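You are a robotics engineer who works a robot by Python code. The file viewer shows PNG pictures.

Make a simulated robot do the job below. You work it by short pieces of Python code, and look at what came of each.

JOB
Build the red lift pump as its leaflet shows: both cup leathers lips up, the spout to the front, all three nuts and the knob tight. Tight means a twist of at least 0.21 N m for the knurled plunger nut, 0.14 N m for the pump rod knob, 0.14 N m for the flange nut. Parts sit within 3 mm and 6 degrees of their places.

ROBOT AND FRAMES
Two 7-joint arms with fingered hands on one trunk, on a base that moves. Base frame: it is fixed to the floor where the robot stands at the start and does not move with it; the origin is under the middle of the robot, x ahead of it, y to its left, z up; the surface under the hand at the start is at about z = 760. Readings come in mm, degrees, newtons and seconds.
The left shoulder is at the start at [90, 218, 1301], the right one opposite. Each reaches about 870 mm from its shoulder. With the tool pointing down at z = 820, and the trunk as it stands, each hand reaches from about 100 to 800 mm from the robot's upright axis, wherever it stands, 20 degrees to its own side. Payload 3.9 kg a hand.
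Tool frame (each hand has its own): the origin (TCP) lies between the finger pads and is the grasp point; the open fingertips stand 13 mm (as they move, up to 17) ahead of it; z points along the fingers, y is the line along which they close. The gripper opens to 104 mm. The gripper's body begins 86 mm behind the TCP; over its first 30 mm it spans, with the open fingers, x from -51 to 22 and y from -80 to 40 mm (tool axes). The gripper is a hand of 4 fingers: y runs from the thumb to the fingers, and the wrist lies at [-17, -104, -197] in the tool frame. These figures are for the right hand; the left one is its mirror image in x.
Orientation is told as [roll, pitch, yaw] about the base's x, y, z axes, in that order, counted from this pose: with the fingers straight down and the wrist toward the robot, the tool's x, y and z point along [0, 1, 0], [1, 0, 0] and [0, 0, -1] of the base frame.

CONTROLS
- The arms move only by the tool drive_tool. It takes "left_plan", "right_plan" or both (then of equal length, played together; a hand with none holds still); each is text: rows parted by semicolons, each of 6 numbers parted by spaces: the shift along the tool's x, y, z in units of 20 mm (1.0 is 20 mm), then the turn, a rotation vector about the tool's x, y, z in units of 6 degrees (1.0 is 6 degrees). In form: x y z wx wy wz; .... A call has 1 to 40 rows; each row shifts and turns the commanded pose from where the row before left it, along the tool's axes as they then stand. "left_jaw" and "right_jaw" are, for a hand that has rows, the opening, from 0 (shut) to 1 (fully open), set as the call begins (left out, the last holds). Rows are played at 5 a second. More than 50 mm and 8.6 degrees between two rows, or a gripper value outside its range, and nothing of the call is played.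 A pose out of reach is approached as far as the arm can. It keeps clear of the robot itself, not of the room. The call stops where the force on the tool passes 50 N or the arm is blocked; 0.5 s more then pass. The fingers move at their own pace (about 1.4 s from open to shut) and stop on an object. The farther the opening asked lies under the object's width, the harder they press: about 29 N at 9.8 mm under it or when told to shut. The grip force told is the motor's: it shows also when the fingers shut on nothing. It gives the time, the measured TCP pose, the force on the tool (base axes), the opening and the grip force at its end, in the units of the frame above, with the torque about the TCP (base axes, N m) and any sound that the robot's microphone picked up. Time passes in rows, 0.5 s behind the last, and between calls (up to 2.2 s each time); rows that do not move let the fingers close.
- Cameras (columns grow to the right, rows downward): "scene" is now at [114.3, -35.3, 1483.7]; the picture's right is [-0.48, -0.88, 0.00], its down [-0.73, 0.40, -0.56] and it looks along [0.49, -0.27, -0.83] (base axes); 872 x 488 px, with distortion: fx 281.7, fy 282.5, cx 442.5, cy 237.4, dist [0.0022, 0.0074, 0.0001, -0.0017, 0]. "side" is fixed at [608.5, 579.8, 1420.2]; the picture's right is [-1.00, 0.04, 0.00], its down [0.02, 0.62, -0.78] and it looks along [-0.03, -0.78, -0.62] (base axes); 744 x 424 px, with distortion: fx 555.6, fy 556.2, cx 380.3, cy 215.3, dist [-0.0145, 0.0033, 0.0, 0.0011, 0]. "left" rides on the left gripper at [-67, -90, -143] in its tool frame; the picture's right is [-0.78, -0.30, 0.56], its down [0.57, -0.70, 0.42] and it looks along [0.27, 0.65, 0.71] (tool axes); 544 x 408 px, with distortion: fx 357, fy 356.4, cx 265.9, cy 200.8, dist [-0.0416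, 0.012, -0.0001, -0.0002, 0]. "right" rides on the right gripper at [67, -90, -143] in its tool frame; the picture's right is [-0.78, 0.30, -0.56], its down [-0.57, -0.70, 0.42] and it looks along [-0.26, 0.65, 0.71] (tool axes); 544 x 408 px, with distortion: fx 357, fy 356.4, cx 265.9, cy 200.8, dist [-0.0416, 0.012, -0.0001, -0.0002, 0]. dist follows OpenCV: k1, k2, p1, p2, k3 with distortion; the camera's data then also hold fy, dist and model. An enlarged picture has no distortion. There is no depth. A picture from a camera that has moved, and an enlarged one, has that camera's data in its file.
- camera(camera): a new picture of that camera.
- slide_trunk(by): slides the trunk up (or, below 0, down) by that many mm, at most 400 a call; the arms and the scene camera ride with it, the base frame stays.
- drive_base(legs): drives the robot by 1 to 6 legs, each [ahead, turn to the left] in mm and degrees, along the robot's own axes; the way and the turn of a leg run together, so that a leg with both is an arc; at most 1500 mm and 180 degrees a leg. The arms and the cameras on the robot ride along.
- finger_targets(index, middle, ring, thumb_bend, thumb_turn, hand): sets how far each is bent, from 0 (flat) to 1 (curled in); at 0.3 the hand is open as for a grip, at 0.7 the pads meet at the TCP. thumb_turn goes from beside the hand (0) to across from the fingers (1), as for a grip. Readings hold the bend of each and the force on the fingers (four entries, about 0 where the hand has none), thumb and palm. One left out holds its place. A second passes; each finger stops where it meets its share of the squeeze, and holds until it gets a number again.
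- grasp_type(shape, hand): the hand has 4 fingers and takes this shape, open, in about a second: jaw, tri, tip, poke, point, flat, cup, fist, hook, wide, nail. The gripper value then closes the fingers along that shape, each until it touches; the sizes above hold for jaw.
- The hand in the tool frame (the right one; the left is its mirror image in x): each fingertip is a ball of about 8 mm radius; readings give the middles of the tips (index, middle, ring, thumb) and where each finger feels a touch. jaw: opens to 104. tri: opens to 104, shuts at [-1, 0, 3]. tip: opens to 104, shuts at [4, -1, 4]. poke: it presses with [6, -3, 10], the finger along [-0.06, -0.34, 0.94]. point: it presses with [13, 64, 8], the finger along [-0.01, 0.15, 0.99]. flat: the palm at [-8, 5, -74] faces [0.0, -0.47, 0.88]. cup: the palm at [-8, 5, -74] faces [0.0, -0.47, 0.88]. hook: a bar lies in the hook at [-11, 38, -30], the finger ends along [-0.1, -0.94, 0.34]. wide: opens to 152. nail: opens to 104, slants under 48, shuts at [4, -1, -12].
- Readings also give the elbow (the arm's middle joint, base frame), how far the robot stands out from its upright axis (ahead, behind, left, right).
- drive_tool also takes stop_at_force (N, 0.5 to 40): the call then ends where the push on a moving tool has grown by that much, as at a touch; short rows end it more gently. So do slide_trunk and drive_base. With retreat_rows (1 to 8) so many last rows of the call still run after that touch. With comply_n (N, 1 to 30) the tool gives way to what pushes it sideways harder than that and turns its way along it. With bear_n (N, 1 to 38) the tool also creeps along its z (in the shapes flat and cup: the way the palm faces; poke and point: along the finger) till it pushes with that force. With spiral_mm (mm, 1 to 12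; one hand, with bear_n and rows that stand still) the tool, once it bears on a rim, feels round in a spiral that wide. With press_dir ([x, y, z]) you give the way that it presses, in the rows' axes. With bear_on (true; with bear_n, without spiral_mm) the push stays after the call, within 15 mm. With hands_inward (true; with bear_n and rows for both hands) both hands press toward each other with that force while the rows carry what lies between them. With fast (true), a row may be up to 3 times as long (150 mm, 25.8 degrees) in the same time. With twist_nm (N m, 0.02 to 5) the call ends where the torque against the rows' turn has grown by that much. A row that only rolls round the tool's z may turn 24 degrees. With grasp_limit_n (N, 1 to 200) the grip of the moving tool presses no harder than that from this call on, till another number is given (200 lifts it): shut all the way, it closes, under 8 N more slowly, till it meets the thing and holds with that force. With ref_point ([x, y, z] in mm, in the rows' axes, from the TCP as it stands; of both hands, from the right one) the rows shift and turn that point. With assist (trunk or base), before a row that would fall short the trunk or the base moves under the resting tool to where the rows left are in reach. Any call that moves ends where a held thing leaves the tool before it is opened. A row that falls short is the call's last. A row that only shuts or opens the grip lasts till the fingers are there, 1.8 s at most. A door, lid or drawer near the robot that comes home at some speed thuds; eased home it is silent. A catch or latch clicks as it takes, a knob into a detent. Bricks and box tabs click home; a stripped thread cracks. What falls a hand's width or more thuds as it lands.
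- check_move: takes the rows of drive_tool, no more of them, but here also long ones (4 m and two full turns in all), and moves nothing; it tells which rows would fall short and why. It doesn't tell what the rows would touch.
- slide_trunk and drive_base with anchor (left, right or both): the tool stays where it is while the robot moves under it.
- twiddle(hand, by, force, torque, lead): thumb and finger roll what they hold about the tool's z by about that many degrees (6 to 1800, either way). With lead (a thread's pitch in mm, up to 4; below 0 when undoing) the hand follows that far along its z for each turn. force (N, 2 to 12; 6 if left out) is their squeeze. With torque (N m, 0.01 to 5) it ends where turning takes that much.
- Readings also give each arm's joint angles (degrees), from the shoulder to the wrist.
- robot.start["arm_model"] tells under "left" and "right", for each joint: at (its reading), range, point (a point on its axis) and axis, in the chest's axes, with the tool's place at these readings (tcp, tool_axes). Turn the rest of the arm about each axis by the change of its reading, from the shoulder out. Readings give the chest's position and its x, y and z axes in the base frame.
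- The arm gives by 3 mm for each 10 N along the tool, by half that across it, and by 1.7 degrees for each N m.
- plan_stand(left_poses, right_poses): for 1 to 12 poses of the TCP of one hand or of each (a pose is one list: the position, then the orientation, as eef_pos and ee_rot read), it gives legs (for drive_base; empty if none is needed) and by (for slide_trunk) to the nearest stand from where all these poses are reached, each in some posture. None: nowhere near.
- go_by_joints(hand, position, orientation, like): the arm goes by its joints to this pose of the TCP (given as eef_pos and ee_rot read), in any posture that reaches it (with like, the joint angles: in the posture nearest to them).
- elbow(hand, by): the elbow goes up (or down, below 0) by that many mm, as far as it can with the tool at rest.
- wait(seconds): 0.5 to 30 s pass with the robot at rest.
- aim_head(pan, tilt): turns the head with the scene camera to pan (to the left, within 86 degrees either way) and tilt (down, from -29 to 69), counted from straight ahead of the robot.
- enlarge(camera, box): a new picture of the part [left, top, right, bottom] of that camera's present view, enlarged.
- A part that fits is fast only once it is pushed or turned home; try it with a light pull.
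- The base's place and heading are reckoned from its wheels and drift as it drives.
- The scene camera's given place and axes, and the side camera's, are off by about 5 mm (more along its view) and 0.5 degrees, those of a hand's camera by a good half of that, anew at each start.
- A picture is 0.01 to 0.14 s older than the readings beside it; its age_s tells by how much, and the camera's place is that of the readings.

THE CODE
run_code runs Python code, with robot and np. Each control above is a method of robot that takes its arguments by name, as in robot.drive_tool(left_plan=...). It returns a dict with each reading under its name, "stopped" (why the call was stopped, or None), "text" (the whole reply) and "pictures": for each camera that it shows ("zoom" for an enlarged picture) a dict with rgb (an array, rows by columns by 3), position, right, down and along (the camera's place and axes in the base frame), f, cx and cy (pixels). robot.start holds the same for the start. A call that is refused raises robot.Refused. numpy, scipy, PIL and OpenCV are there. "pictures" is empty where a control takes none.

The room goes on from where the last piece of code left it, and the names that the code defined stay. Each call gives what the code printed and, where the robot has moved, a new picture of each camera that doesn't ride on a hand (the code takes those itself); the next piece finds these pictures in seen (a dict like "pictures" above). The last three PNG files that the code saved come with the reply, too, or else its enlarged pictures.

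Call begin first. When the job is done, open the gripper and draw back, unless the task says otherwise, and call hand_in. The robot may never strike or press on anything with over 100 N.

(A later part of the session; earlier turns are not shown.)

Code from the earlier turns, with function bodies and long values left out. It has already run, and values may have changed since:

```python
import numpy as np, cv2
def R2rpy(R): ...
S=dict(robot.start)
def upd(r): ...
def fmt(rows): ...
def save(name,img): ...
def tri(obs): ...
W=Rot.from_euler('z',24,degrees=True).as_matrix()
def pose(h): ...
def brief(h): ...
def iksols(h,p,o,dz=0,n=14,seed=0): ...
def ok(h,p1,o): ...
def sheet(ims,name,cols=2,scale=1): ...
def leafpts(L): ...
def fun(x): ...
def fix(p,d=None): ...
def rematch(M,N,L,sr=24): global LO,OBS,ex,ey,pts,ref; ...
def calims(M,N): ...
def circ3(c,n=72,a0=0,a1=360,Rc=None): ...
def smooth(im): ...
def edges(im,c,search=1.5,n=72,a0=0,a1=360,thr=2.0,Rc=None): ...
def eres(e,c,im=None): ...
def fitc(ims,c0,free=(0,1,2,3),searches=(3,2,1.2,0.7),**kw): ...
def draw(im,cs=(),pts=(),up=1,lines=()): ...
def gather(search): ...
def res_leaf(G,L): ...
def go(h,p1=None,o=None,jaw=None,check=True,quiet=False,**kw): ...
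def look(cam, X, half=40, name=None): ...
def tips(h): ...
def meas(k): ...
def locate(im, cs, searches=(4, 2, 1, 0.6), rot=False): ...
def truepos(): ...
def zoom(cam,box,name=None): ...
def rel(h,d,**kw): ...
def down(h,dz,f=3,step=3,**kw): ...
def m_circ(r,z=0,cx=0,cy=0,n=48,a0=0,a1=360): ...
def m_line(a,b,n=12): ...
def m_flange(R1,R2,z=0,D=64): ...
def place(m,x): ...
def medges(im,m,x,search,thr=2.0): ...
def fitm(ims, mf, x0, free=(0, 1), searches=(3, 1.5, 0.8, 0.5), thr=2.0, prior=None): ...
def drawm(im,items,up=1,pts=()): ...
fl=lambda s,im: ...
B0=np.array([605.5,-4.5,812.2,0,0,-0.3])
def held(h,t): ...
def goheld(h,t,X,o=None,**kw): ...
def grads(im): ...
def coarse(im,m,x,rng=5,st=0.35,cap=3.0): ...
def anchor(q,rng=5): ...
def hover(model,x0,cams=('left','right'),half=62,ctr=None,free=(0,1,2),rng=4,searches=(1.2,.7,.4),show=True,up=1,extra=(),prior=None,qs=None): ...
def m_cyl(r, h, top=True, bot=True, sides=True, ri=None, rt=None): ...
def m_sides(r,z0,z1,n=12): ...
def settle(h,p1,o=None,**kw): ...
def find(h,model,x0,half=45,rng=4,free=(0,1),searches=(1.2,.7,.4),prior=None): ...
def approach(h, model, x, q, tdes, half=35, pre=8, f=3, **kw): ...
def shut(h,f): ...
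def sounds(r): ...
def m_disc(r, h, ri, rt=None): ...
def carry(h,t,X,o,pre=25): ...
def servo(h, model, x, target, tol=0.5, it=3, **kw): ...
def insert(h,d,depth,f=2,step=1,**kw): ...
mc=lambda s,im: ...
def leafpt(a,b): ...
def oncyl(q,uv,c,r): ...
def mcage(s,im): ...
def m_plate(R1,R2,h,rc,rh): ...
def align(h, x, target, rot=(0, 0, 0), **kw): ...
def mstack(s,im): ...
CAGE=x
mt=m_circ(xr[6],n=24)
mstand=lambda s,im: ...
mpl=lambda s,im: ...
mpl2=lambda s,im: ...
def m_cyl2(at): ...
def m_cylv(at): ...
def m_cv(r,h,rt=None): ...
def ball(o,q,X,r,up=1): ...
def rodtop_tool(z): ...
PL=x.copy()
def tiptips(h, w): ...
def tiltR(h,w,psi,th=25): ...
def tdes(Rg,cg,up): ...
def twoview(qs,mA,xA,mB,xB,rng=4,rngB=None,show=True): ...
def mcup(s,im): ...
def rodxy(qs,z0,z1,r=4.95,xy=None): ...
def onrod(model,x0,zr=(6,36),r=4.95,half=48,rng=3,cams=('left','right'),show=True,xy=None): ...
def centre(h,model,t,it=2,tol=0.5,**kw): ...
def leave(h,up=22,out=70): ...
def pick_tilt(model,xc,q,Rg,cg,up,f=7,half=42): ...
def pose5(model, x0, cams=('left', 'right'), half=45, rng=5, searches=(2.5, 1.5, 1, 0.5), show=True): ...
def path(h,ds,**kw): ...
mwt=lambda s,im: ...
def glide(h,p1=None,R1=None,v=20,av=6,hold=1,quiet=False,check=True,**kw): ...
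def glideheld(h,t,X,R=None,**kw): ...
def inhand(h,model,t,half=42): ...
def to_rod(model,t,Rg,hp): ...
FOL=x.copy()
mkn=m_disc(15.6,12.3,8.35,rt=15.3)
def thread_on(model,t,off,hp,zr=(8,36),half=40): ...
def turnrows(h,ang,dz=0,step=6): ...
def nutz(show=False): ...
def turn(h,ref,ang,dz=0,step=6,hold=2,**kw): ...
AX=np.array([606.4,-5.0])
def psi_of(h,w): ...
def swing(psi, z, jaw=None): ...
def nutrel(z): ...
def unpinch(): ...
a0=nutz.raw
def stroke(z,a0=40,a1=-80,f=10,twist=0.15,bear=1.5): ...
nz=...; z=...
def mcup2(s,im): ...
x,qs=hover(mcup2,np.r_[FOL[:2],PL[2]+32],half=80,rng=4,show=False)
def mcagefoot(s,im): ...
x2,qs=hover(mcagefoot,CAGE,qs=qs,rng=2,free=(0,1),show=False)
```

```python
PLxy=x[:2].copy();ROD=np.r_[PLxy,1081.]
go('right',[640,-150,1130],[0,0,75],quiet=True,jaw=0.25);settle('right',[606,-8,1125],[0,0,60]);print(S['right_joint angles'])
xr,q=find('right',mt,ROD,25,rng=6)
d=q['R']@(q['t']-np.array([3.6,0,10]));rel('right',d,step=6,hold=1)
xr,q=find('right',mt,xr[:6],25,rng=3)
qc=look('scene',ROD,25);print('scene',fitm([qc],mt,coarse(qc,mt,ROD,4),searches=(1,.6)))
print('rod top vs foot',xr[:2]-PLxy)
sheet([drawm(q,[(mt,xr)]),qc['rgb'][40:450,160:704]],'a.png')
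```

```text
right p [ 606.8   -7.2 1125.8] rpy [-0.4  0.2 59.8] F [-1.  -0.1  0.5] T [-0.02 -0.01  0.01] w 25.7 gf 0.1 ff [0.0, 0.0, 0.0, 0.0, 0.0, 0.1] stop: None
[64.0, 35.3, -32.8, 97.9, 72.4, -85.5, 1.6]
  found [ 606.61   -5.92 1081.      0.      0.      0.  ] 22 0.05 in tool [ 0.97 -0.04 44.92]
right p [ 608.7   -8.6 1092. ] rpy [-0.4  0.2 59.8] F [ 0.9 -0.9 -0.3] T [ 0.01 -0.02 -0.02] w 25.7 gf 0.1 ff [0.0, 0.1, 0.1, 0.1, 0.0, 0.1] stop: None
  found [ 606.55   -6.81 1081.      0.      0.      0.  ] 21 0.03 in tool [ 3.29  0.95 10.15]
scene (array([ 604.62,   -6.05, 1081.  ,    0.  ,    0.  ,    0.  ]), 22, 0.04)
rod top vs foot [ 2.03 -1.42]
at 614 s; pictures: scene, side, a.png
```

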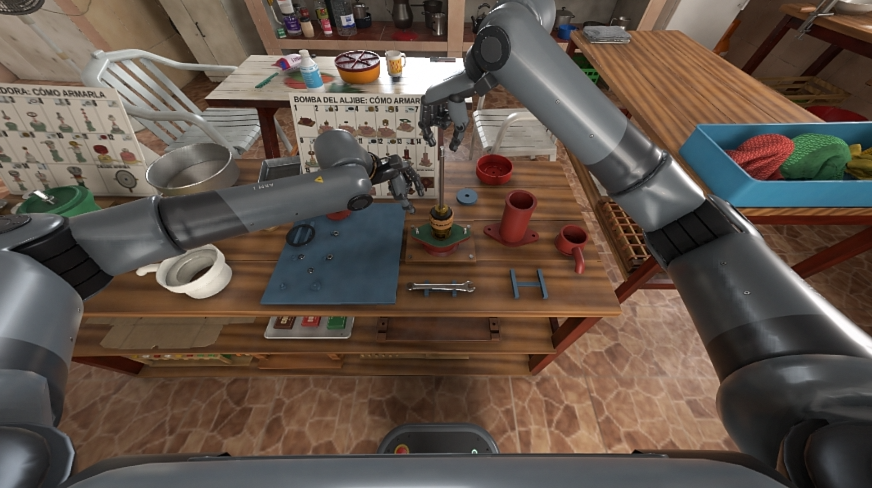

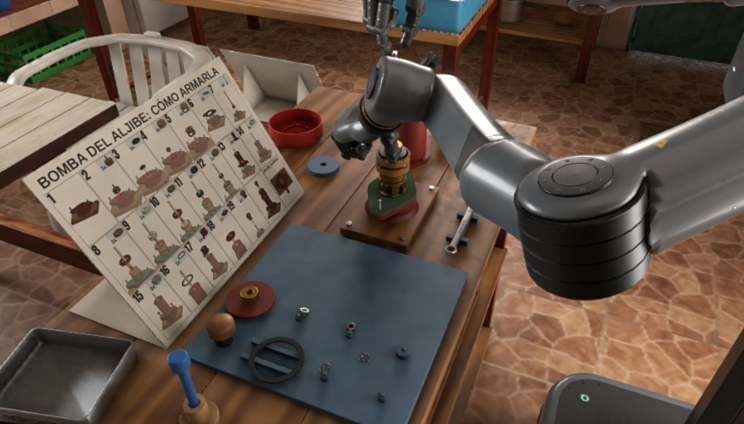

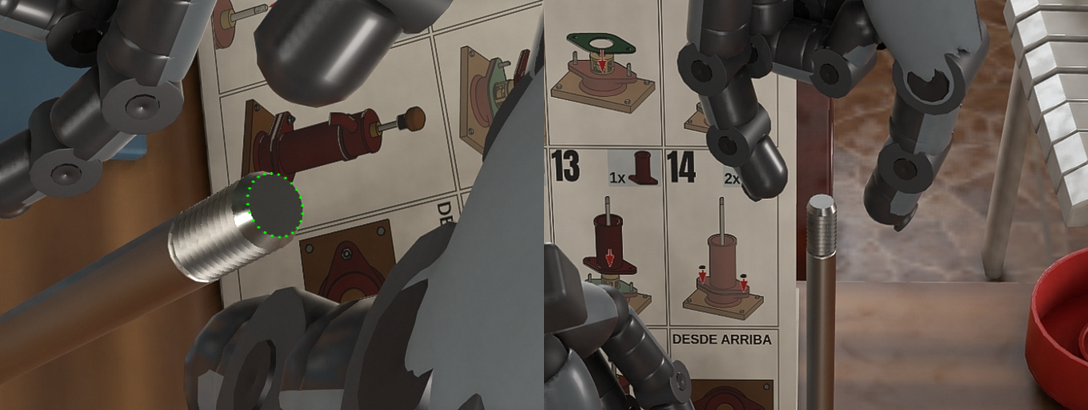

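```python
d=q['R']@(q['t']-np.array([3.6,0.3,-21]));insert('right',d,-d[2],2,step=3)
shut('right',12);go('right',check=False,hold=3)
AX=np.array([606.3,-6.8]);z=FOL[2]+10.0
Rg,cg=tiltR('left',31,-20)
glideheld('left',cg,np.r_[AX,z+18],Rg,v=10,quiet=True);glideheld('left',cg,np.r_[AX,z+1],Rg,v=5,quiet=True)
def nutrel(z):
    q=look('left',np.r_[AX,z+4],32);mkn.at=np.r_[AX,z]
    dz=(pose('left')[0]-q['tcp'])/2;q['position']=q['position']+dz;q['tcp']=q['tcp']+dz
    x,n,m=fitm([q],mkn,coarse(q,mkn,np.r_[AX,FOL[2]+nz],4,0.25),searches=(1,.5));q['x']=x
    Rg,cg=tiltR('left',31,0);return x[:2]-(q['tcp']+q['R']@cg)[:2],n,q
def stroke(z,a0=10,a1=-70,f=10,twist=0.12,step=5):
    cg=swing(a0,z)
    for k in range(3):
        d,n,q=nutrel(z);print('  nut from pinch',d,n,end=' ')
        if np.linalg.norm(d)<0.9: break
        rel('left',[d[0]*.8,d[1]*.8,0],quiet=True)
    print()
    go('left',jaw=0.0,check=False,grasp_limit_n=f,hold=1);print(S['left_fingertips'])
    T=np.array(S['left_fingertips'])[[0,3]].mean(0)
    r=turn('left',T,a1-a0,step=step,twist_nm=twist,hold=0);brief('right');print('  psi',round(psi_of('left',31)),'pinch z',round(held('left',T)[2]-FOL[2],1),S['left_fingertips'],S['right_fingertips'])
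    return r
r=stroke(z)
sheet([look('left',np.r_[AX,z],36)['rgb'],look('right',np.r_[AX,z],36)['rgb']],'a.png')
```

```text
right p [ 609.1   -9.2 1060. ] rpy [-0.4  0.2 59.8] F [-1.4 -0.2  0.2] T [ 0.01 -0.05  0.  ] w 25.7 gf 0.0 ff [0.1, 0.0, 0.0, 0.0, 0.0, 0.0] stop: None
went 32.0
right p [ 609.2   -9.2 1059.8] rpy [-0.2  0.1 59.8] F [-0.7  0.3  0. ] T [ 0.05  0.   -0.05] w 5.9 gf 11.7 ff [9.1, 0.0, 0.0, 0.0, 9.8, 0.0] stop: None
[[8.2, 10.1, 3.5], [-10.3, -2.5, -52.9], [-30.8, -6.9, -60.3], [-1.5, -8.7, 1.6]]
right p [ 609.2   -9.2 1059.9] rpy [-0.2  0.1 60. ] F [-0.6 -1.4 -0.4] T [0.01 0.   0.01] w 5.9 gf 12.4 ff [9.0, 0.0, 0.1, 0.0, 9.9, 0.0] stop: None
  nut from pinch [ 3.48 -0.45] 54   nut from pinch [0.78 0.54] 55   nut from pinch [-0.06 -0.02] 50 
left p [607.   -1.5 911.9] rpy [-24.1   3.9  21.2] F [-0.   3.3  9.2] T [-0.22 -0.19  0.08] w 20.0 gf 10.1 ff [0.1, 0.1, 0.1, 0.1, 0.1, 0.1] stop: None
[[-8.7, 15.2, 4.2], [10.8, -4.1, -52.8], [29.6, -7.3, -61.2], [1.6, -19.6, 2.1]]
left p [610.8  -1.6 911.8] rpy [-23.8   4.2  10.3] F [ 1.2 -0.5 -0.5] T [-0.05  0.04 -0.02] w 19.2 gf 10.1 ff [9.5, 0.1, 0.0, 0.1, 8.2, 0.0] stop: stopped in row 4 (right hand): the held thing left the tool; the commanded pose is now the measured one
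right p [ 607.9   -8.7 1058.7] rpy [-0.2  0.  60. ] F [-1.   0.1 -0.6] T [0.   0.04 0.06] w 0.0 gf 12.1 ff [1.4, 0.1, 0.0, 0.0, 1.3, 0.1] stop: stopped in row 4 (right hand): the held thing left the tool; the commanded pose is now the measured one
  psi -1 pinch z 11.1 [[-7.5, 13.7, 4.3], [11.4, -2.0, -56.9], [30.3, -3.7, -65.1], [2.1, -19.0, 1.1]] [[7.2, 4.4, 3.8], [-11.0, -4.0, -46.1], [-29.9, -6.8, -53.9], [0.4, -9.0, 1.3]]
at 630 s; pictures: scene, side, a.png
```

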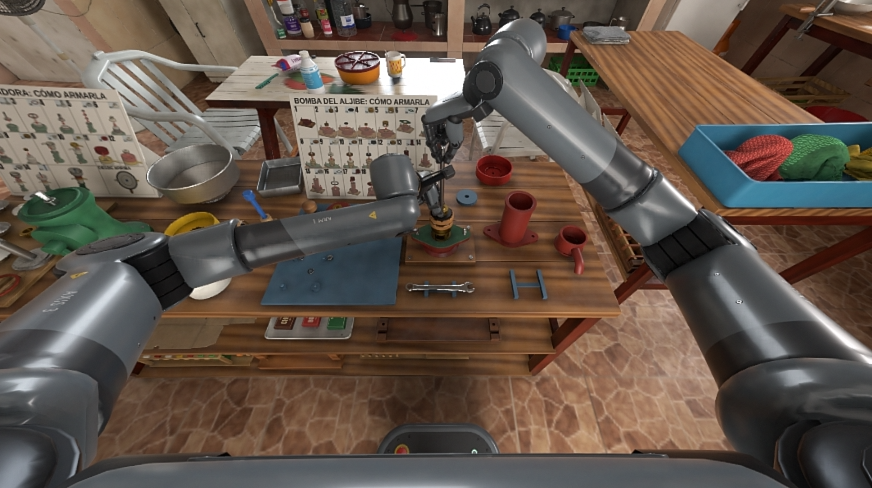

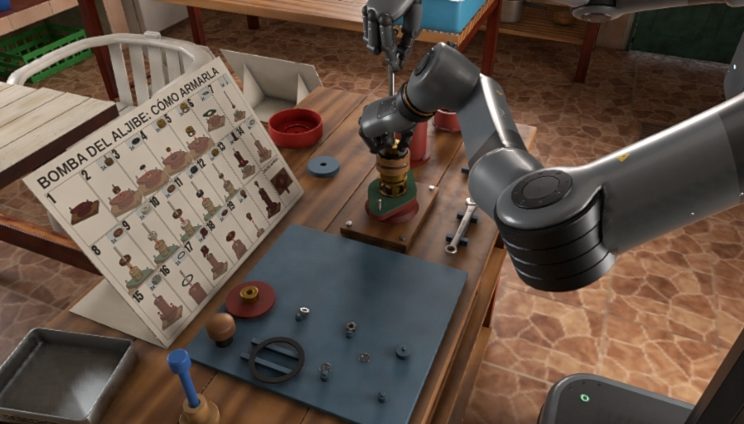

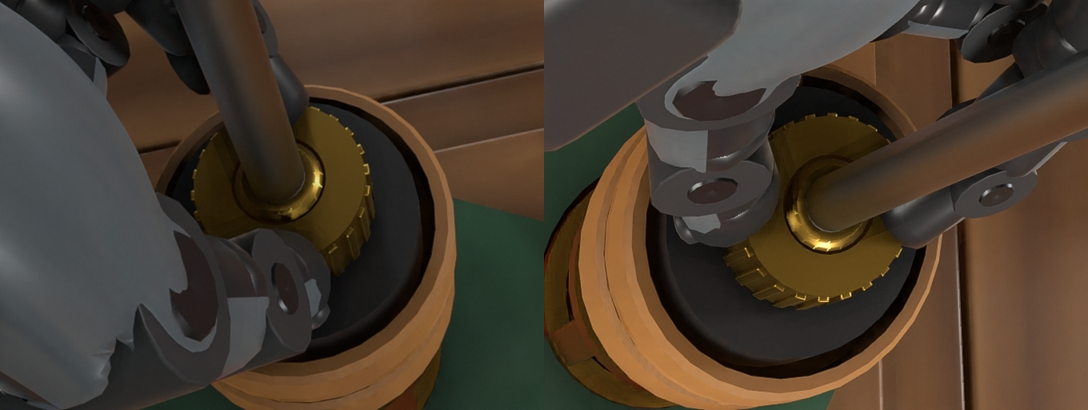

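```python
go('right',jaw=0.35,check=False,hold=2);unpinch()
rel('right',[0,0,45],step=5,stop_at_force=2)
swing(-20,FOL[2]+12);leave('left',up=18,out=60)
glide('right',[640,-150,1130],[0,0,75],quiet=True);glide('right',[650,-195,1090],[0,0,90],quiet=True)
x,qs=hover(mcup2,np.r_[FOL[:2],PL[2]+32],half=80,rng=4);PLxy=x[:2].copy();nz=nutz()
for h,w,z in(('right',47.6,853.5),('left',31,908)):
  for th in(45,58):
    for psi in ((0,20) if h=='right' else (20,-20,-50)):
        Rg,cg=tiltR(h,w,psi,th);s_=iksols(h,np.r_[PLxy,z]-Rg@cg,Rg,n=8)
        print(h,th,psi,[(q.round(0).astype(int).tolist(),round(m),int(pts[3][2])) for q,m,pts in s_[:2]])
print(S['right_joint angles'],S['left_joint angles'])
```

```text
right p [ 608.2   -8.6 1058.5] rpy [-0.2  0.1 60. ] F [-0.4  0.4 -0.5] T [0.01 0.   0.01] w 37.0 gf 0.1 ff [0.0, 0.0, 0.0, 0.0, 0.1, 0.0] stop: None
right p [ 608.7   -8.1 1104.7] rpy [-0.2  0.  60. ] F [-0.4  0.1 -0.6] T [-0.01  0.02  0.01] w 37.0 gf 0.2 ff [0.1, 0.0, 0.1, 0.1, 0.0, 0.1] stop: None
  left anch (array([-1.3,  1. ,  0.1]), 78, 0.13) off [-0.72 -1.2  83.18] 66 0.07
  right anch (array([-3.5,  1.2, -0.7]), 89, 0.07) off [-0.85 -1.28 83.18] 65 0.07
  ray miss [0.07, 0.07]  joint off [-0.76 -1.22 83.14] [0. 0. 0.] 129 0.09
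  nut top over follower 13.10 65 0.1 64 0.16 cup seen at [ 2.6 -2. ]
right 45 0 [([22, 31, -42, 99, 28, -43, 76], 45, 983), ([51, 50, -68, 85, -122, 23, -102], 42, 1111)]
right 45 20 [([72, 51, -102, 93, 70, -3, 76], 45, 1183), ([85, 47, -115, 93, 109, 4, 49], 32, 1233)]
right 58 0 [([68, 51, -98, 80, -107, -6, -91], 49, 1169), ([20, 33, -42, 97, 40, -30, 73], 47, 984)]
right 58 20 [([29, 30, -34, 85, 81, -44, 27], 53, 1002), ([68, 48, -107, 82, 39, 18, 112], 40, 1160)]
left 45 20 [([17, 15, -37, 106, -1, -64, 95], 38, 947), ([60, 51, -70, 102, -149, 51, -52], 15, 1149)]
left 45 -20 [([57, 53, -74, 100, 70, -26, 68], 44, 1142), ([101, 45, -126, 99, 120, 6, 52], 21, 1301)]
left 45 -50 [([77, 40, -105, 58, -10, 47, 144], 28, 1183), ([100, 24, -138, 52, -148, -52, -42], 9, 1269)]
left 58 20 [([10, 14, -33, 106, 1, -49, 96], 37, 935), ([92, 48, -130, 104, -18, -39, -144], 17, 1259)]
left 58 -20 [([34, 39, -41, 94, 79, -42, 44], 50, 1036), ([79, 52, -112, 92, 51, 13, 110], 35, 1216)]
left 58 -50 [([69, 32, -97, 41, -10, 62, 146], 26, 1135), ([90, 22, -132, 36, -150, -66, -34], 14, 1212)]
[63.8, 42.3, -22.9, 69.4, 92.9, -100.5, -55.3] [55.1, 56.5, -66.2, 105.7, 55.9, -45.1, 67.3]
at 644 s; pictures: scene, side, a.png
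```

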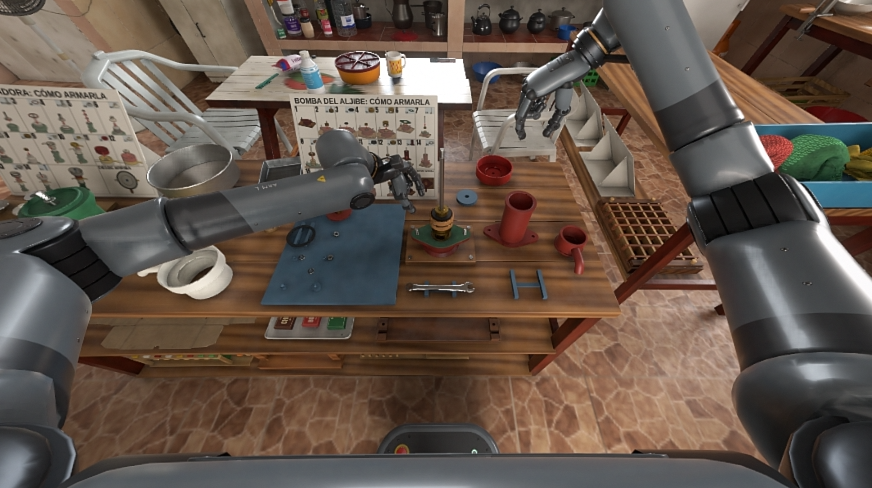

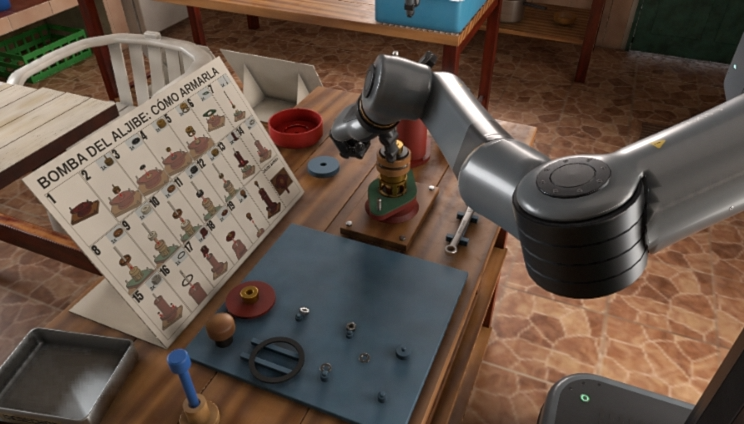

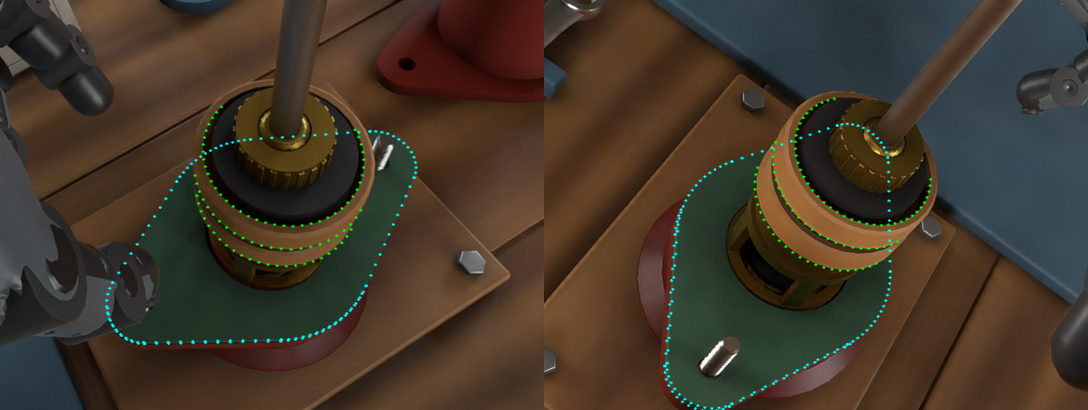

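```python
glide('right',[560,-230,1040],[0,0,30],quiet=True)
upd(robot.grasp_type(shape='jaw',hand='right'))
for i_,t_ in((0.45,0.45),(0.55,0.55),(0.38,0.38)):
    upd(robot.finger_targets(hand='right',index=i_,middle=0.15,ring=0.15,thumb_bend=t_,thumb_turn=1.0));print(i_,S['right_fingertips'],S['right_bend'])
RgR,cgR=tiltR('right',47.6,5,58);print(R2rpy(RgR),cgR)
glideheld('right',cgR,[580,-110,1010],RgR,av=6);print(S['right_joint angles'],W@S['right_elbow'])
print(ok('right',np.r_[PLxy,853.5]-RgR@cgR,RgR))
print(tips('right')-held('right',cgR))
save('a.png',look('scene',held('right',[0,0,-70]),150)['rgb'])
```

```text
0.45 [[12.6, 52.0, 4.6], [-10.8, 77.9, -2.3], [-36.8, 80.4, -9.6], [0.0, -42.3, 3.8]] [0.36, 0.2, 0.15, 0.48, 0.99]
0.55 [[9.8, 31.2, 6.4], [-10.8, 85.0, -2.7], [-36.8, 80.4, -9.6], [0.1, -28.8, 2.6]] [0.51, 0.15, 0.15, 0.5, 1.0]
0.38 [[11.0, 49.6, 4.0], [-10.9, 83.6, -3.7], [-36.8, 80.4, -9.6], [0.1, -49.3, 3.0]] [0.38, 0.15, 0.15, 0.35, 0.99]
[57.3   7.22 -0.53] [ 4.68 -0.6   3.6 ]
right p [ 579.7 -115.3 1006. ] rpy [57.   7.5 -0.5] F [ 1.3 -0.1  0.5] T [ 0.05  0.04 -0.01] w 91.6 gf 0.0 ff [0.0, 0.1, 0.0, 0.0, 0.0, 0.1] stop: None
[14.1, 36.6, -10.3, 116.9, 63.4, -61.1, 55.3] [ 170.1  -387.95  991.  ]
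True
[[ 50.46   3.33  -1.52]
 [ 82.16 -15.33 -20.01]
 [ 76.41 -34.33 -37.94]
 [-57.09  -4.33   3.35]]
at 656 s; pictures: scene, side, a.png
```

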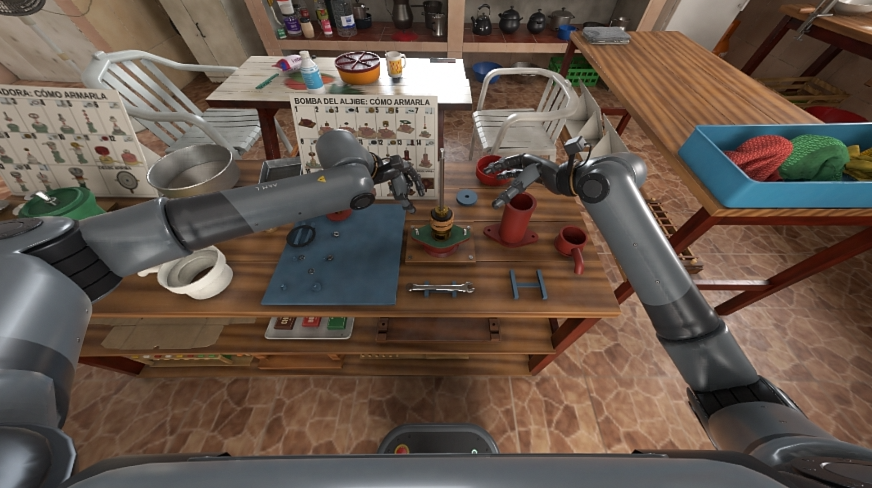

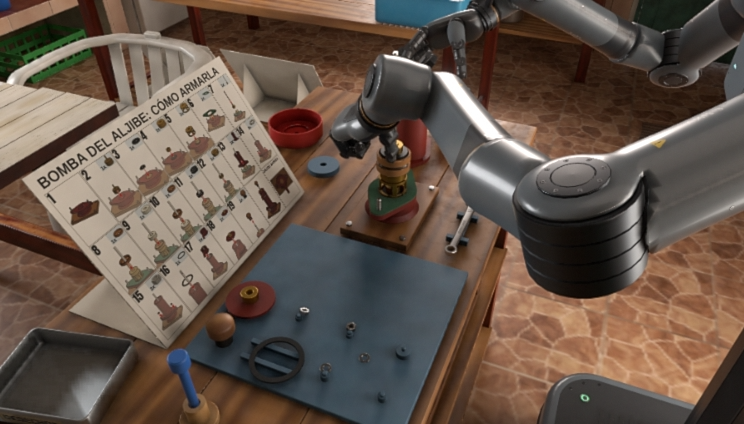

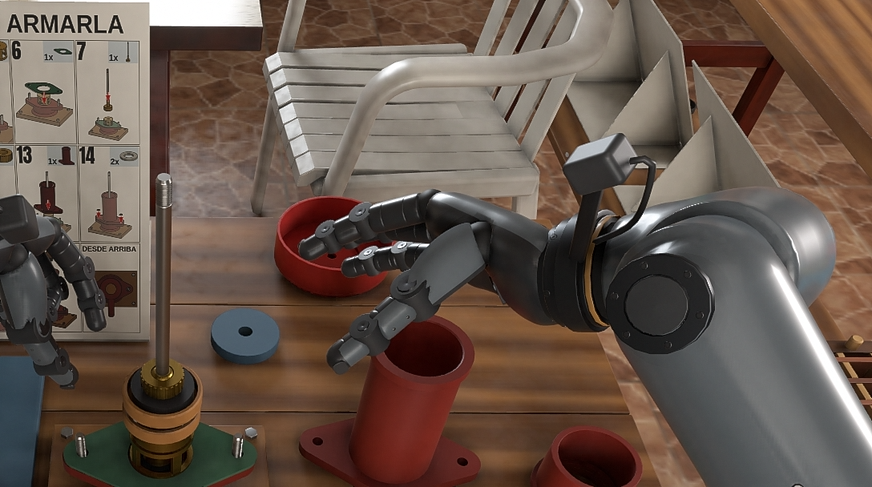

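```python
rel('left',[0,50,10],quiet=True)
upd(robot.finger_targets(hand='right',index=0.39,thumb_bend=0.39));print(S['right_fingertips'])
glideheld('right',cgR,np.r_[PLxy+[1.5,0],975],RgR,v=15)
glideheld('right',cgR,np.r_[PLxy+[1.5,0],905],RgR,v=10,stop_at_force=3)
glideheld('right',cgR,np.r_[PLxy+[1.5,0],868],RgR,v=5,stop_at_force=3);print(S['right_joint angles'],tips('right')[[0,3]]-np.r_[PLxy,0])
qr=anchor(look('right',np.r_[PLxy,850],70));ql=anchor(look('left',np.r_[PLxy,850],70));print(qr['anch'],ql['anch'],qr['tcp']+qr['R']@cgR-np.r_[PLxy,0])
sheet([draw(qr,pts=tips('right')),draw(ql,pts=tips('right'))],'a.png');save('b.png',look('scene',np.r_[PLxy-[0,70],870],110)['rgb'])
```

```text
[[11.2, 48.0, 4.3], [-10.9, 83.6, -3.7], [-36.8, 80.4, -9.6], [-1.0, -58.2, 0.7]]
right p [607.3 -10.9 976.6] rpy [57.4  7.1 -0.5] F [-0.   1.   0.3] T [ 0.01  0.02 -0.04] w 93.4 gf 0.0 ff [0.0, 0.0, 0.0, 0.1, 0.0, 0.1] stop: None
right p [605.5 -10.4 899.8] rpy [57.4  7.1 -0.5] F [ 0.2 -0.8 -0.2] T [0.01 0.01 0.  ] w 93.4 gf 0.0 ff [0.0, 0.0, 0.0, 0.1, 0.0, 0.0] stop: None
right p [606.2 -11.8 867.9] rpy [57.4  7.  -0.5] F [-0.1 -0.1 -0.5] T [ 0.02 -0.01  0.03] w 93.4 gf 0.1 ff [0.0, 0.0, 0.0, 0.0, 0.0, 0.0] stop: None
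[16.9, 23.0, -27.6, 97.0, 50.3, -43.1, 50.3] [[ 50.04   3.2  869.12]
 [-58.05  -4.52 873.97]]
(array([-0.5,  1.1, -0.1]), 73, 0.1) (array([-1.6,  1.4,  0.7]), 104, 0.09) [  0.51   1.17 869.3 ]
at 668 s; pictures: scene, side, a.png, b.png
```

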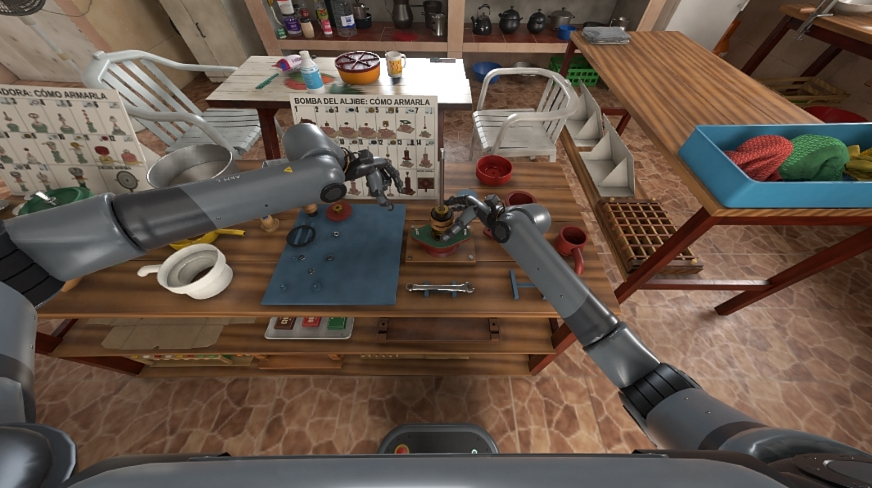

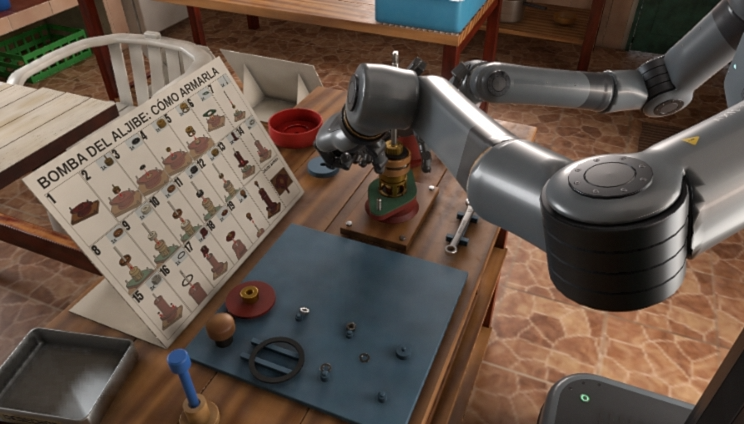

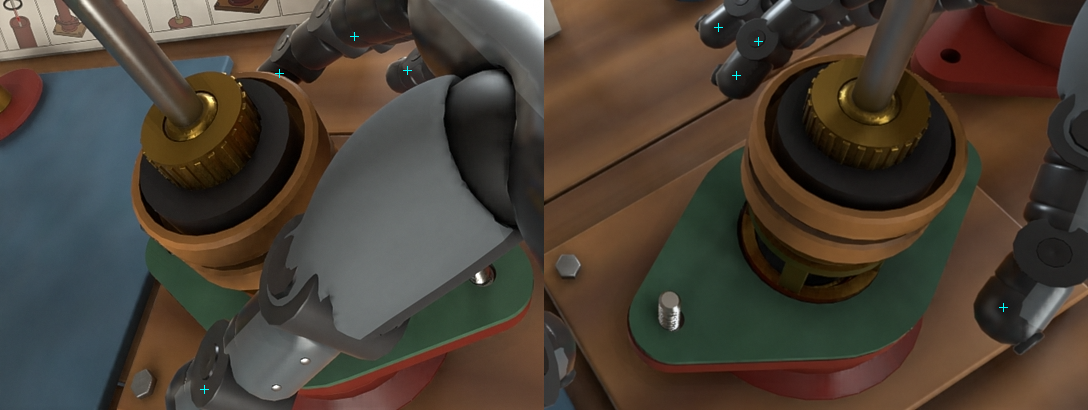

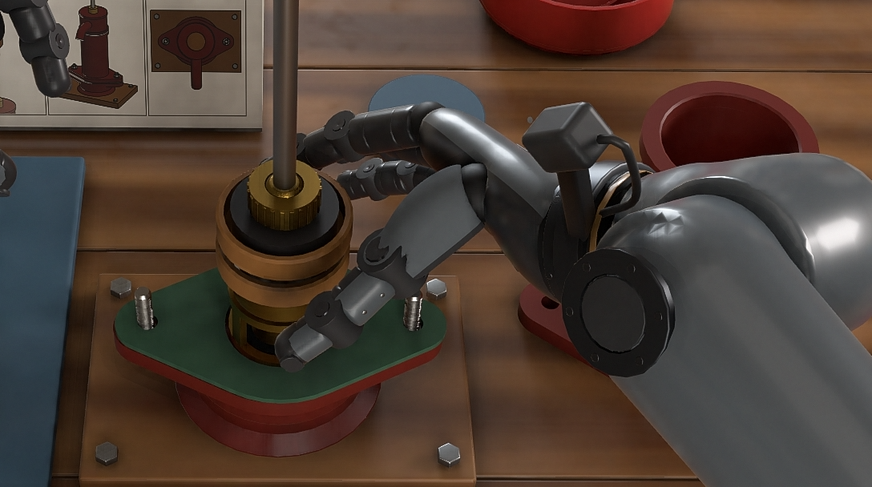

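```python
rel('right',[-0.3,-1.0,-15.3],step=2,stop_at_force=3,grasp_limit_n=18,hold=1)
upd(robot.finger_targets(hand='right',index=0.47,thumb_bend=0.47));upd(robot.wait(seconds=0.5));print(S['right_fingertips'],tips('right')[[0,3]]-np.r_[PLxy,0]);brief('right')
qr=anchor(look('right',np.r_[PLxy,850],70));print(qr['anch'],qr['tcp']+np.array(S['right_fingertips'])[[0,3]]@qr['R'].T-np.r_[PLxy,0])
ql=anchor(look('left',np.r_[PLxy,850],55));qc=look('scene',np.r_[PLxy,860],55)
sheet([draw(ql,pts=tips('right')),draw(qc,pts=tips('right'))[40:450,160:704]],'a.png')
```

```text
right p [607.3 -12.7 851.9] rpy [57.4  7.  -0.5] F [-0.5 -0.1 -0.6] T [-0.    0.01 -0.02] w 90.5 gf 0.0 ff [0.0, 0.1, 0.0, 0.0, 0.0, 0.0] stop: None
[[10.0, 38.2, 3.9], [-10.9, 83.6, -3.7], [-36.8, 80.4, -9.6], [-1.6, -50.3, 3.0]] [[ 41.38   1.4  853.55]
 [-47.65  -4.83 855.28]]
right p [607.4 -12.7 852. ] rpy [57.4  7.1 -0.5] F [ 0.5  0.1 -0.5] T [0.03 0.06 0.01] w 73.7 gf 0.0 ff [0.0, 0.0, 0.0, 0.1, 0.0, 0.1] stop: None
(array([-0.3,  1. ,  0.5]), 45, 0.23) [[ 41.05   2.75 853.53]
 [-47.97  -3.53 855.3 ]]
at 671 s; pictures: scene, side, a.png
```

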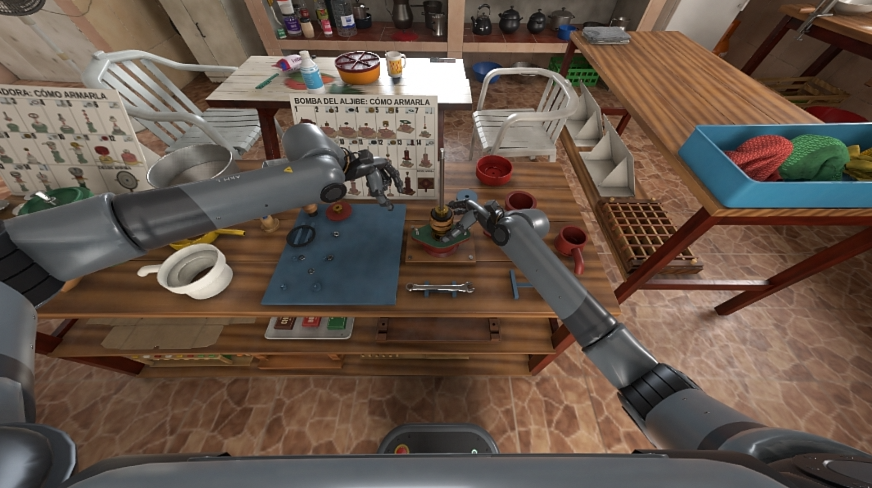

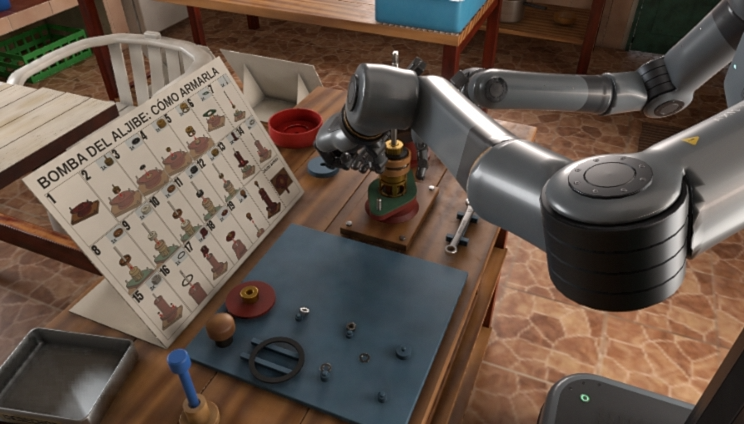

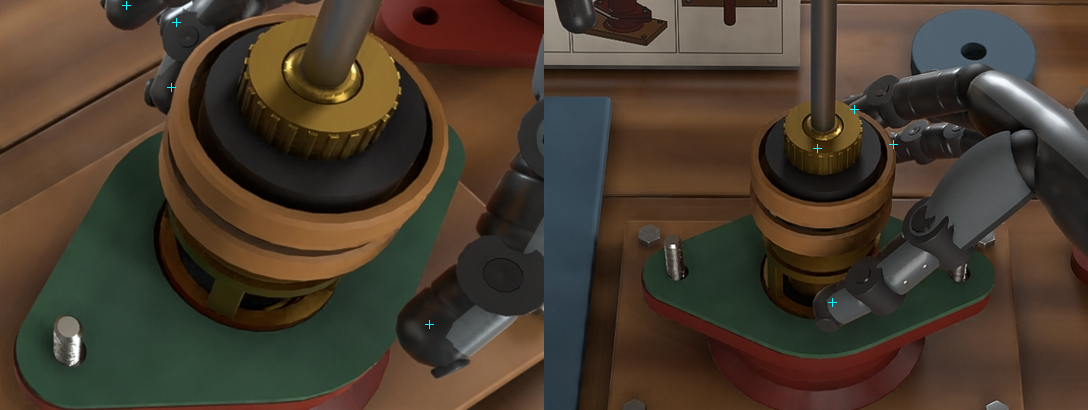

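```python
upd(robot.finger_targets(hand='right',index=0.50,thumb_bend=0.55));upd(robot.wait(seconds=0.5));print(S['right_bend'],tips('right')[[0,3]]-np.r_[PLxy,0]);brief('right')
r=upd(robot.finger_targets(hand='right',index=0.78,thumb_bend=0.78));upd(robot.wait(seconds=1));print(S['right_bend'],S['right_fingertips'],tips('right')[[0,3]]-np.r_[PLxy,0]);brief('right')
print([l for l in r['text'].split('\n') if 'touch' in l])
ql=anchor(look('left',np.r_[PLxy,850],55));qc=look('scene',np.r_[PLxy,860],55)
sheet([draw(ql,pts=tips('right')),draw(qc,pts=tips('right'))[40:450,160:704]],'a.png')
```

```text
[0.5, 0.15, 0.15, 0.51, 1.0] [[ 37.36   1.18 853.96]
 [-22.18  -4.68 854.38]]
right p [606.8 -12.8 851.5] rpy [57.4  7.  -0.5] F [-1.1 -0.4 -1. ] T [0.01 0.   0.01] w 44.0 gf 0.7 ff [0.2, 0.0, 0.0, 0.1, 1.6, 0.0] stop: None
[0.48, 0.15, 0.15, 0.69, 1.0] [[10.2, 35.6, 5.7], [-10.9, 83.6, -3.7], [-36.8, 80.4, -9.6], [0.4, -17.4, 3.9]] [[ 37.08   2.34 852.37]
 [-16.45  -4.16 851.87]]
right p [605.8 -13.5 851.4] rpy [57.5  7.3 -0.3] F [-4.9 -3.  -0.3] T [0.04 0.09 0.1 ] w 38.7 gf 6.0 ff [2.6, 0.0, 0.1, 0.1, 9.9, 0.1] stop: None
['right_touch: [[9.3, 29.6, 6.0], -, -, [-2.2, -15.1, 5.2]]']
at 675 s; pictures: scene, side, a.png
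```

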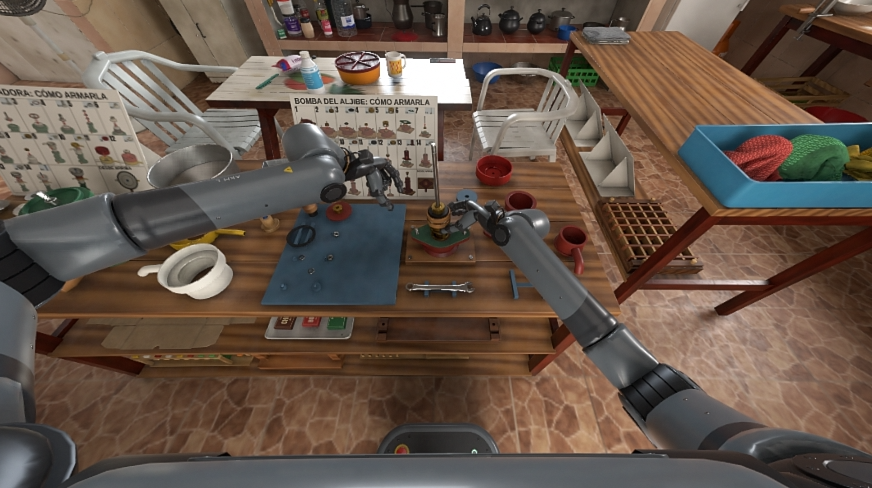

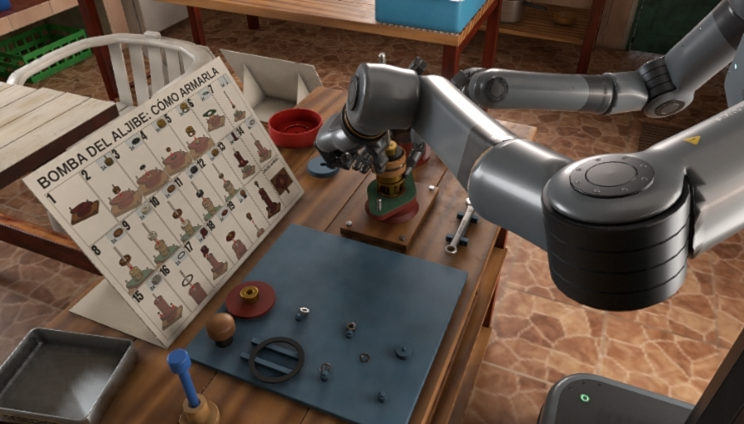

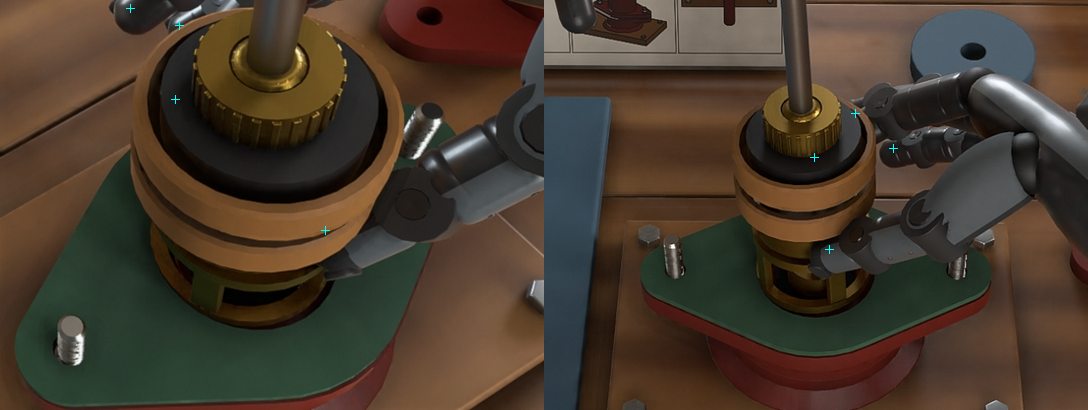

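```python
ql=anchor(look('left',B0[:3]+[0,0,15],36));qc=look('scene',B0[:3]+[0,0,20],30);qr=look('right',B0[:3]+[0,0,30],60);qs_=look('side',B0[:3]+[0,0,30],50)
cs=[np.r_[B0[:3]+[0,0,3],25.8]]
sheet([ql['rgb'],qc['rgb'][40:450,160:704],qr['rgb'],qs_['rgb'][:410,100:644]],'a.png')
for c in('scene','side','left'):
    q=look(c,[612,10,1081],40);globals()['qt_'+c]=q
sheet([draw(qt_scene,pts=[ROD])[40:450,160:704],draw(qt_side,pts=[ROD])[:410,100:644]],'b.png')
```

```text
at 675 s; pictures: a.png, b.png
```

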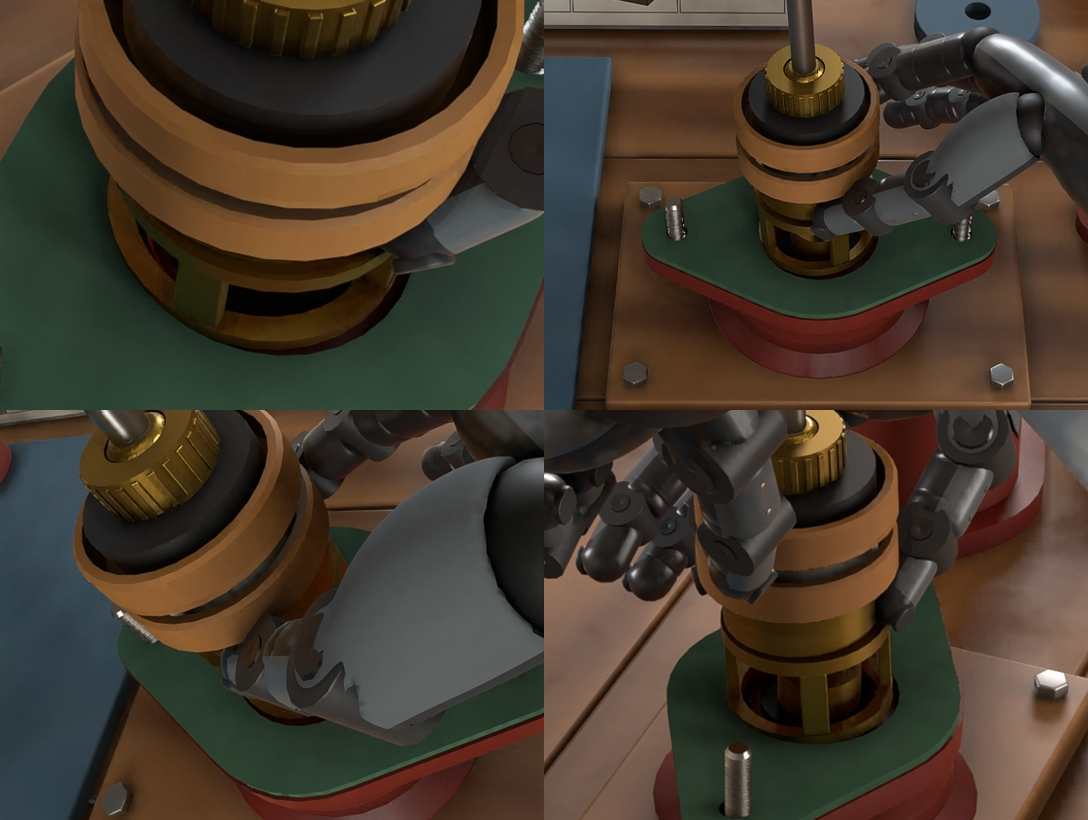

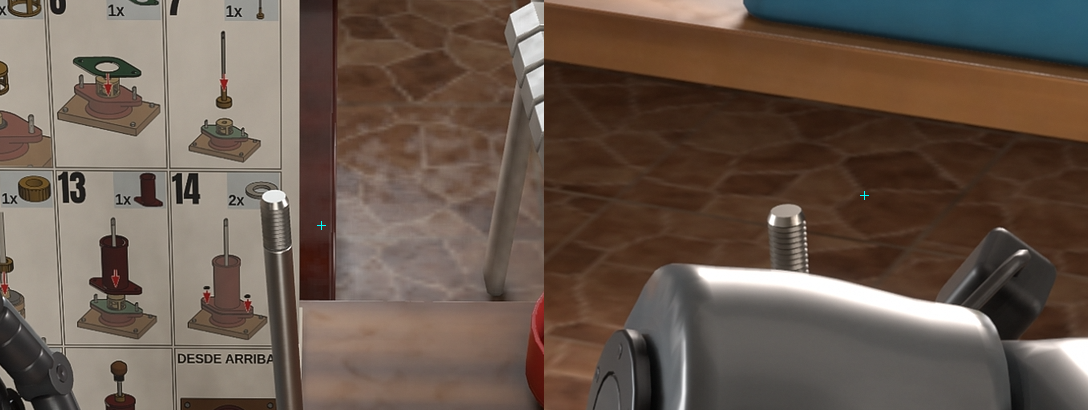

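```python
Xt,e=tri([(qt_scene,(276+160,197+40)),(qt_side,(786-544+100,212))]);print('rod top',Xt-np.r_[PLxy,0],e)
def anchor_base(q):
    def mb(s,im):
        v=im['position']-B0[:3];v2=v[:2]/np.linalg.norm(v[:2]);top=m_flange(45.8,15.9,0)
        nrm=np.c_[top[:,4],-top[:,3]];nrm*=np.sign((nrm*top[:,:2]).sum(1))[:,None]
        b=top[nrm@v2>0.3].copy();b[:,2]=-10;return b
    return mb
qL=anchor(look('left',np.r_[PLxy,860],75));qC=anchor(look('scene',np.r_[PLxy,850],70));qS=anchor(look('side',np.r_[PLxy,850],70));print(qL['anch'],qC['anch'],qS['anch'])
def mstackall(s,im):
    # origin at the middle of the cage's foot
    v=im['position']-FOL[:3];a=np.degrees(np.arctan2(v[1],v[0]))
    return np.vstack([m_circ(26.7,83,n=40,a0=a-120,a1=a+120),m_circ(30.3,70.8,n=24,a0=a-70,a1=a+70),m_circ(30.3,51.6,n=24,a0=a-70,a1=a+70),m_circ(25.8,29,n=20,a0=a-60,a1=a+60),m_circ(25.8,4,n=20,a0=a-60,a1=a+60),m_circ(15.3,100.2,n=30)])
best=None
for sx in(0,2,4):
  for sy in(0,2,4):
    for sz in(1,3):
        f=np.r_[PLxy+[sx,sy],812.2+sz];ax=(Xt-f)/np.linalg.norm(Xt-f);rv=np.degrees(np.cross([0,0,1],ax))
        x,n,m=fitm([qL,qC,qS],mstackall,np.r_[f,rv],free=(0,1,2,3,4),searches=(2,1.2,.6))
        if best is None or n>best[1]: best=(x,n,m)
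x=best[0];print(x[:3]-np.r_[PLxy,812.2],x[3:],best[1:])
sheet([drawm(qL,[(mstackall,x)]),drawm(qC,[(mstackall,x)])[40:450,160:704],drawm(qS,[(mstackall,x)])[:410,100:644]],'a.png',cols=3)
```

```text
rod top [  15.72   15.55 1080.13] [0.49, 0.49]
(array([-2.2,  0.7,  0.8]), 82, 0.12) (array([-2.5, -0.2,  2.2]), 119, 0.07) (array([-1.2,  1.7,  1.1]), 88, 0.08)
[2.47 2.44 1.51] [-3.12  2.36  0.  ] (220, 0.18)
at 675 s; pictures: a.png
```

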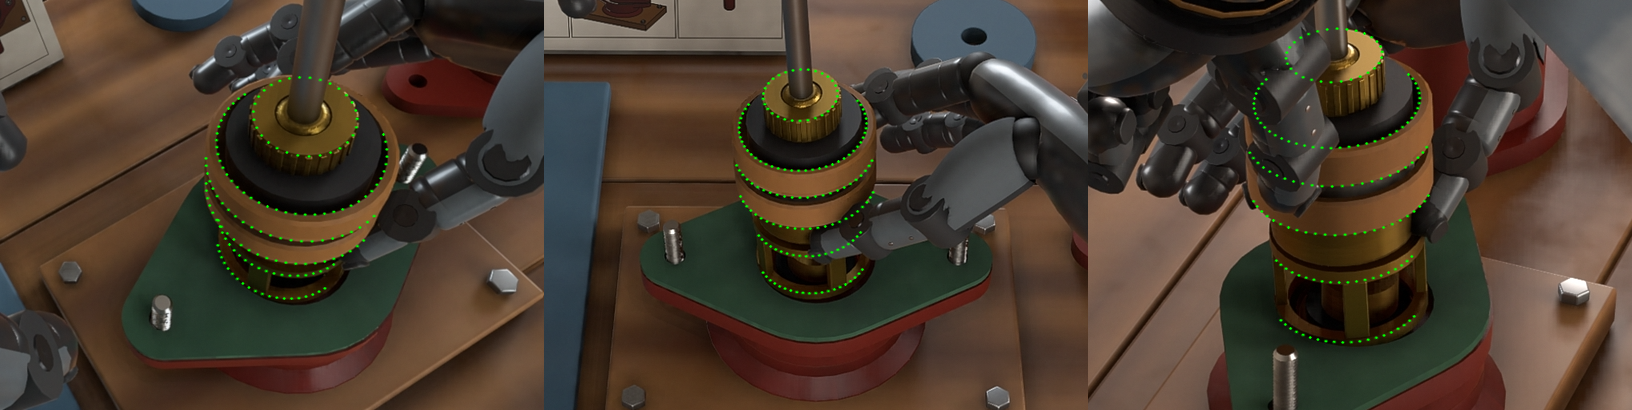

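```python
def stackfit(x0=None,cams=('left','scene','side'),show=True):
    qs=[anchor(look(c,np.r_[B0[:2],855],72)) for c in cams];best=None
    for sx,sy in((0,0),(1.5,1.5),(-1.5,1.5),(1.5,-1.5),(-1.5,-1.5)):
        x,n,m=fitm(qs,mstackall,np.r_[B0[:2]+[sx,sy],812.2,0,0,0] if x0 is None else x0+[sx,sy,0,0,0,0],free=(0,1,2,3,4),searches=(2,1.2,.6))
        if best is None or n>best[1]: best=(x,n,m)
    x=best[0];print('  stack foot',x[:3]-B0[:3],'tilt',x[3:5],best[1:],[q['anch'][1] for q in qs])
    if show: sheet([drawm(q,[(mstackall,x)])[max(0,q['rgb'].shape[0]//2-204):,max(0,q['rgb'].shape[1]//2-272):][:408,:544] for q in qs],'a.png',cols=3,scale=0.85)
    return x
rel('right',[-3,-2,0],step=0.5,hold=3);print(S['right_fingertips'])
rel('right',[-2,-1.5,-0.5],step=0.5,hold=3);print(S['right_fingertips'])
x=stackfit()
```

```text
right p [602.8 -17.  852.1] rpy [57.3  7.5 -0.4] F [-2.1 -0.8 -0.7] T [0.02 0.04 0.01] w 38.3 gf 6.0 ff [3.2, 0.0, 0.0, 0.0, 8.3, 0.1] stop: None
[[10.2, 36.3, 6.2], [-10.9, 83.6, -3.7], [-36.8, 80.4, -9.6], [-2.1, -16.8, 5.1]]
right p [601.  -16.9 853.3] rpy [57.6  7.3 -0.5] F [-1.  -1.7  0.1] T [-0.04  0.05 -0.01] w 37.8 gf 6.5 ff [6.4, 0.0, 0.0, 0.0, 7.4, 0.1] stop: None
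[[10.2, 36.3, 6.2], [-10.9, 83.6, -3.7], [-36.8, 80.4, -9.6], [-2.1, -16.1, 2.5]]
  stack foot [-0.24  1.38  0.29] tilt [-0.34  1.02] (230, 0.17) [85, 73, 47]
at 680 s; pictures: scene, side, a.png
```

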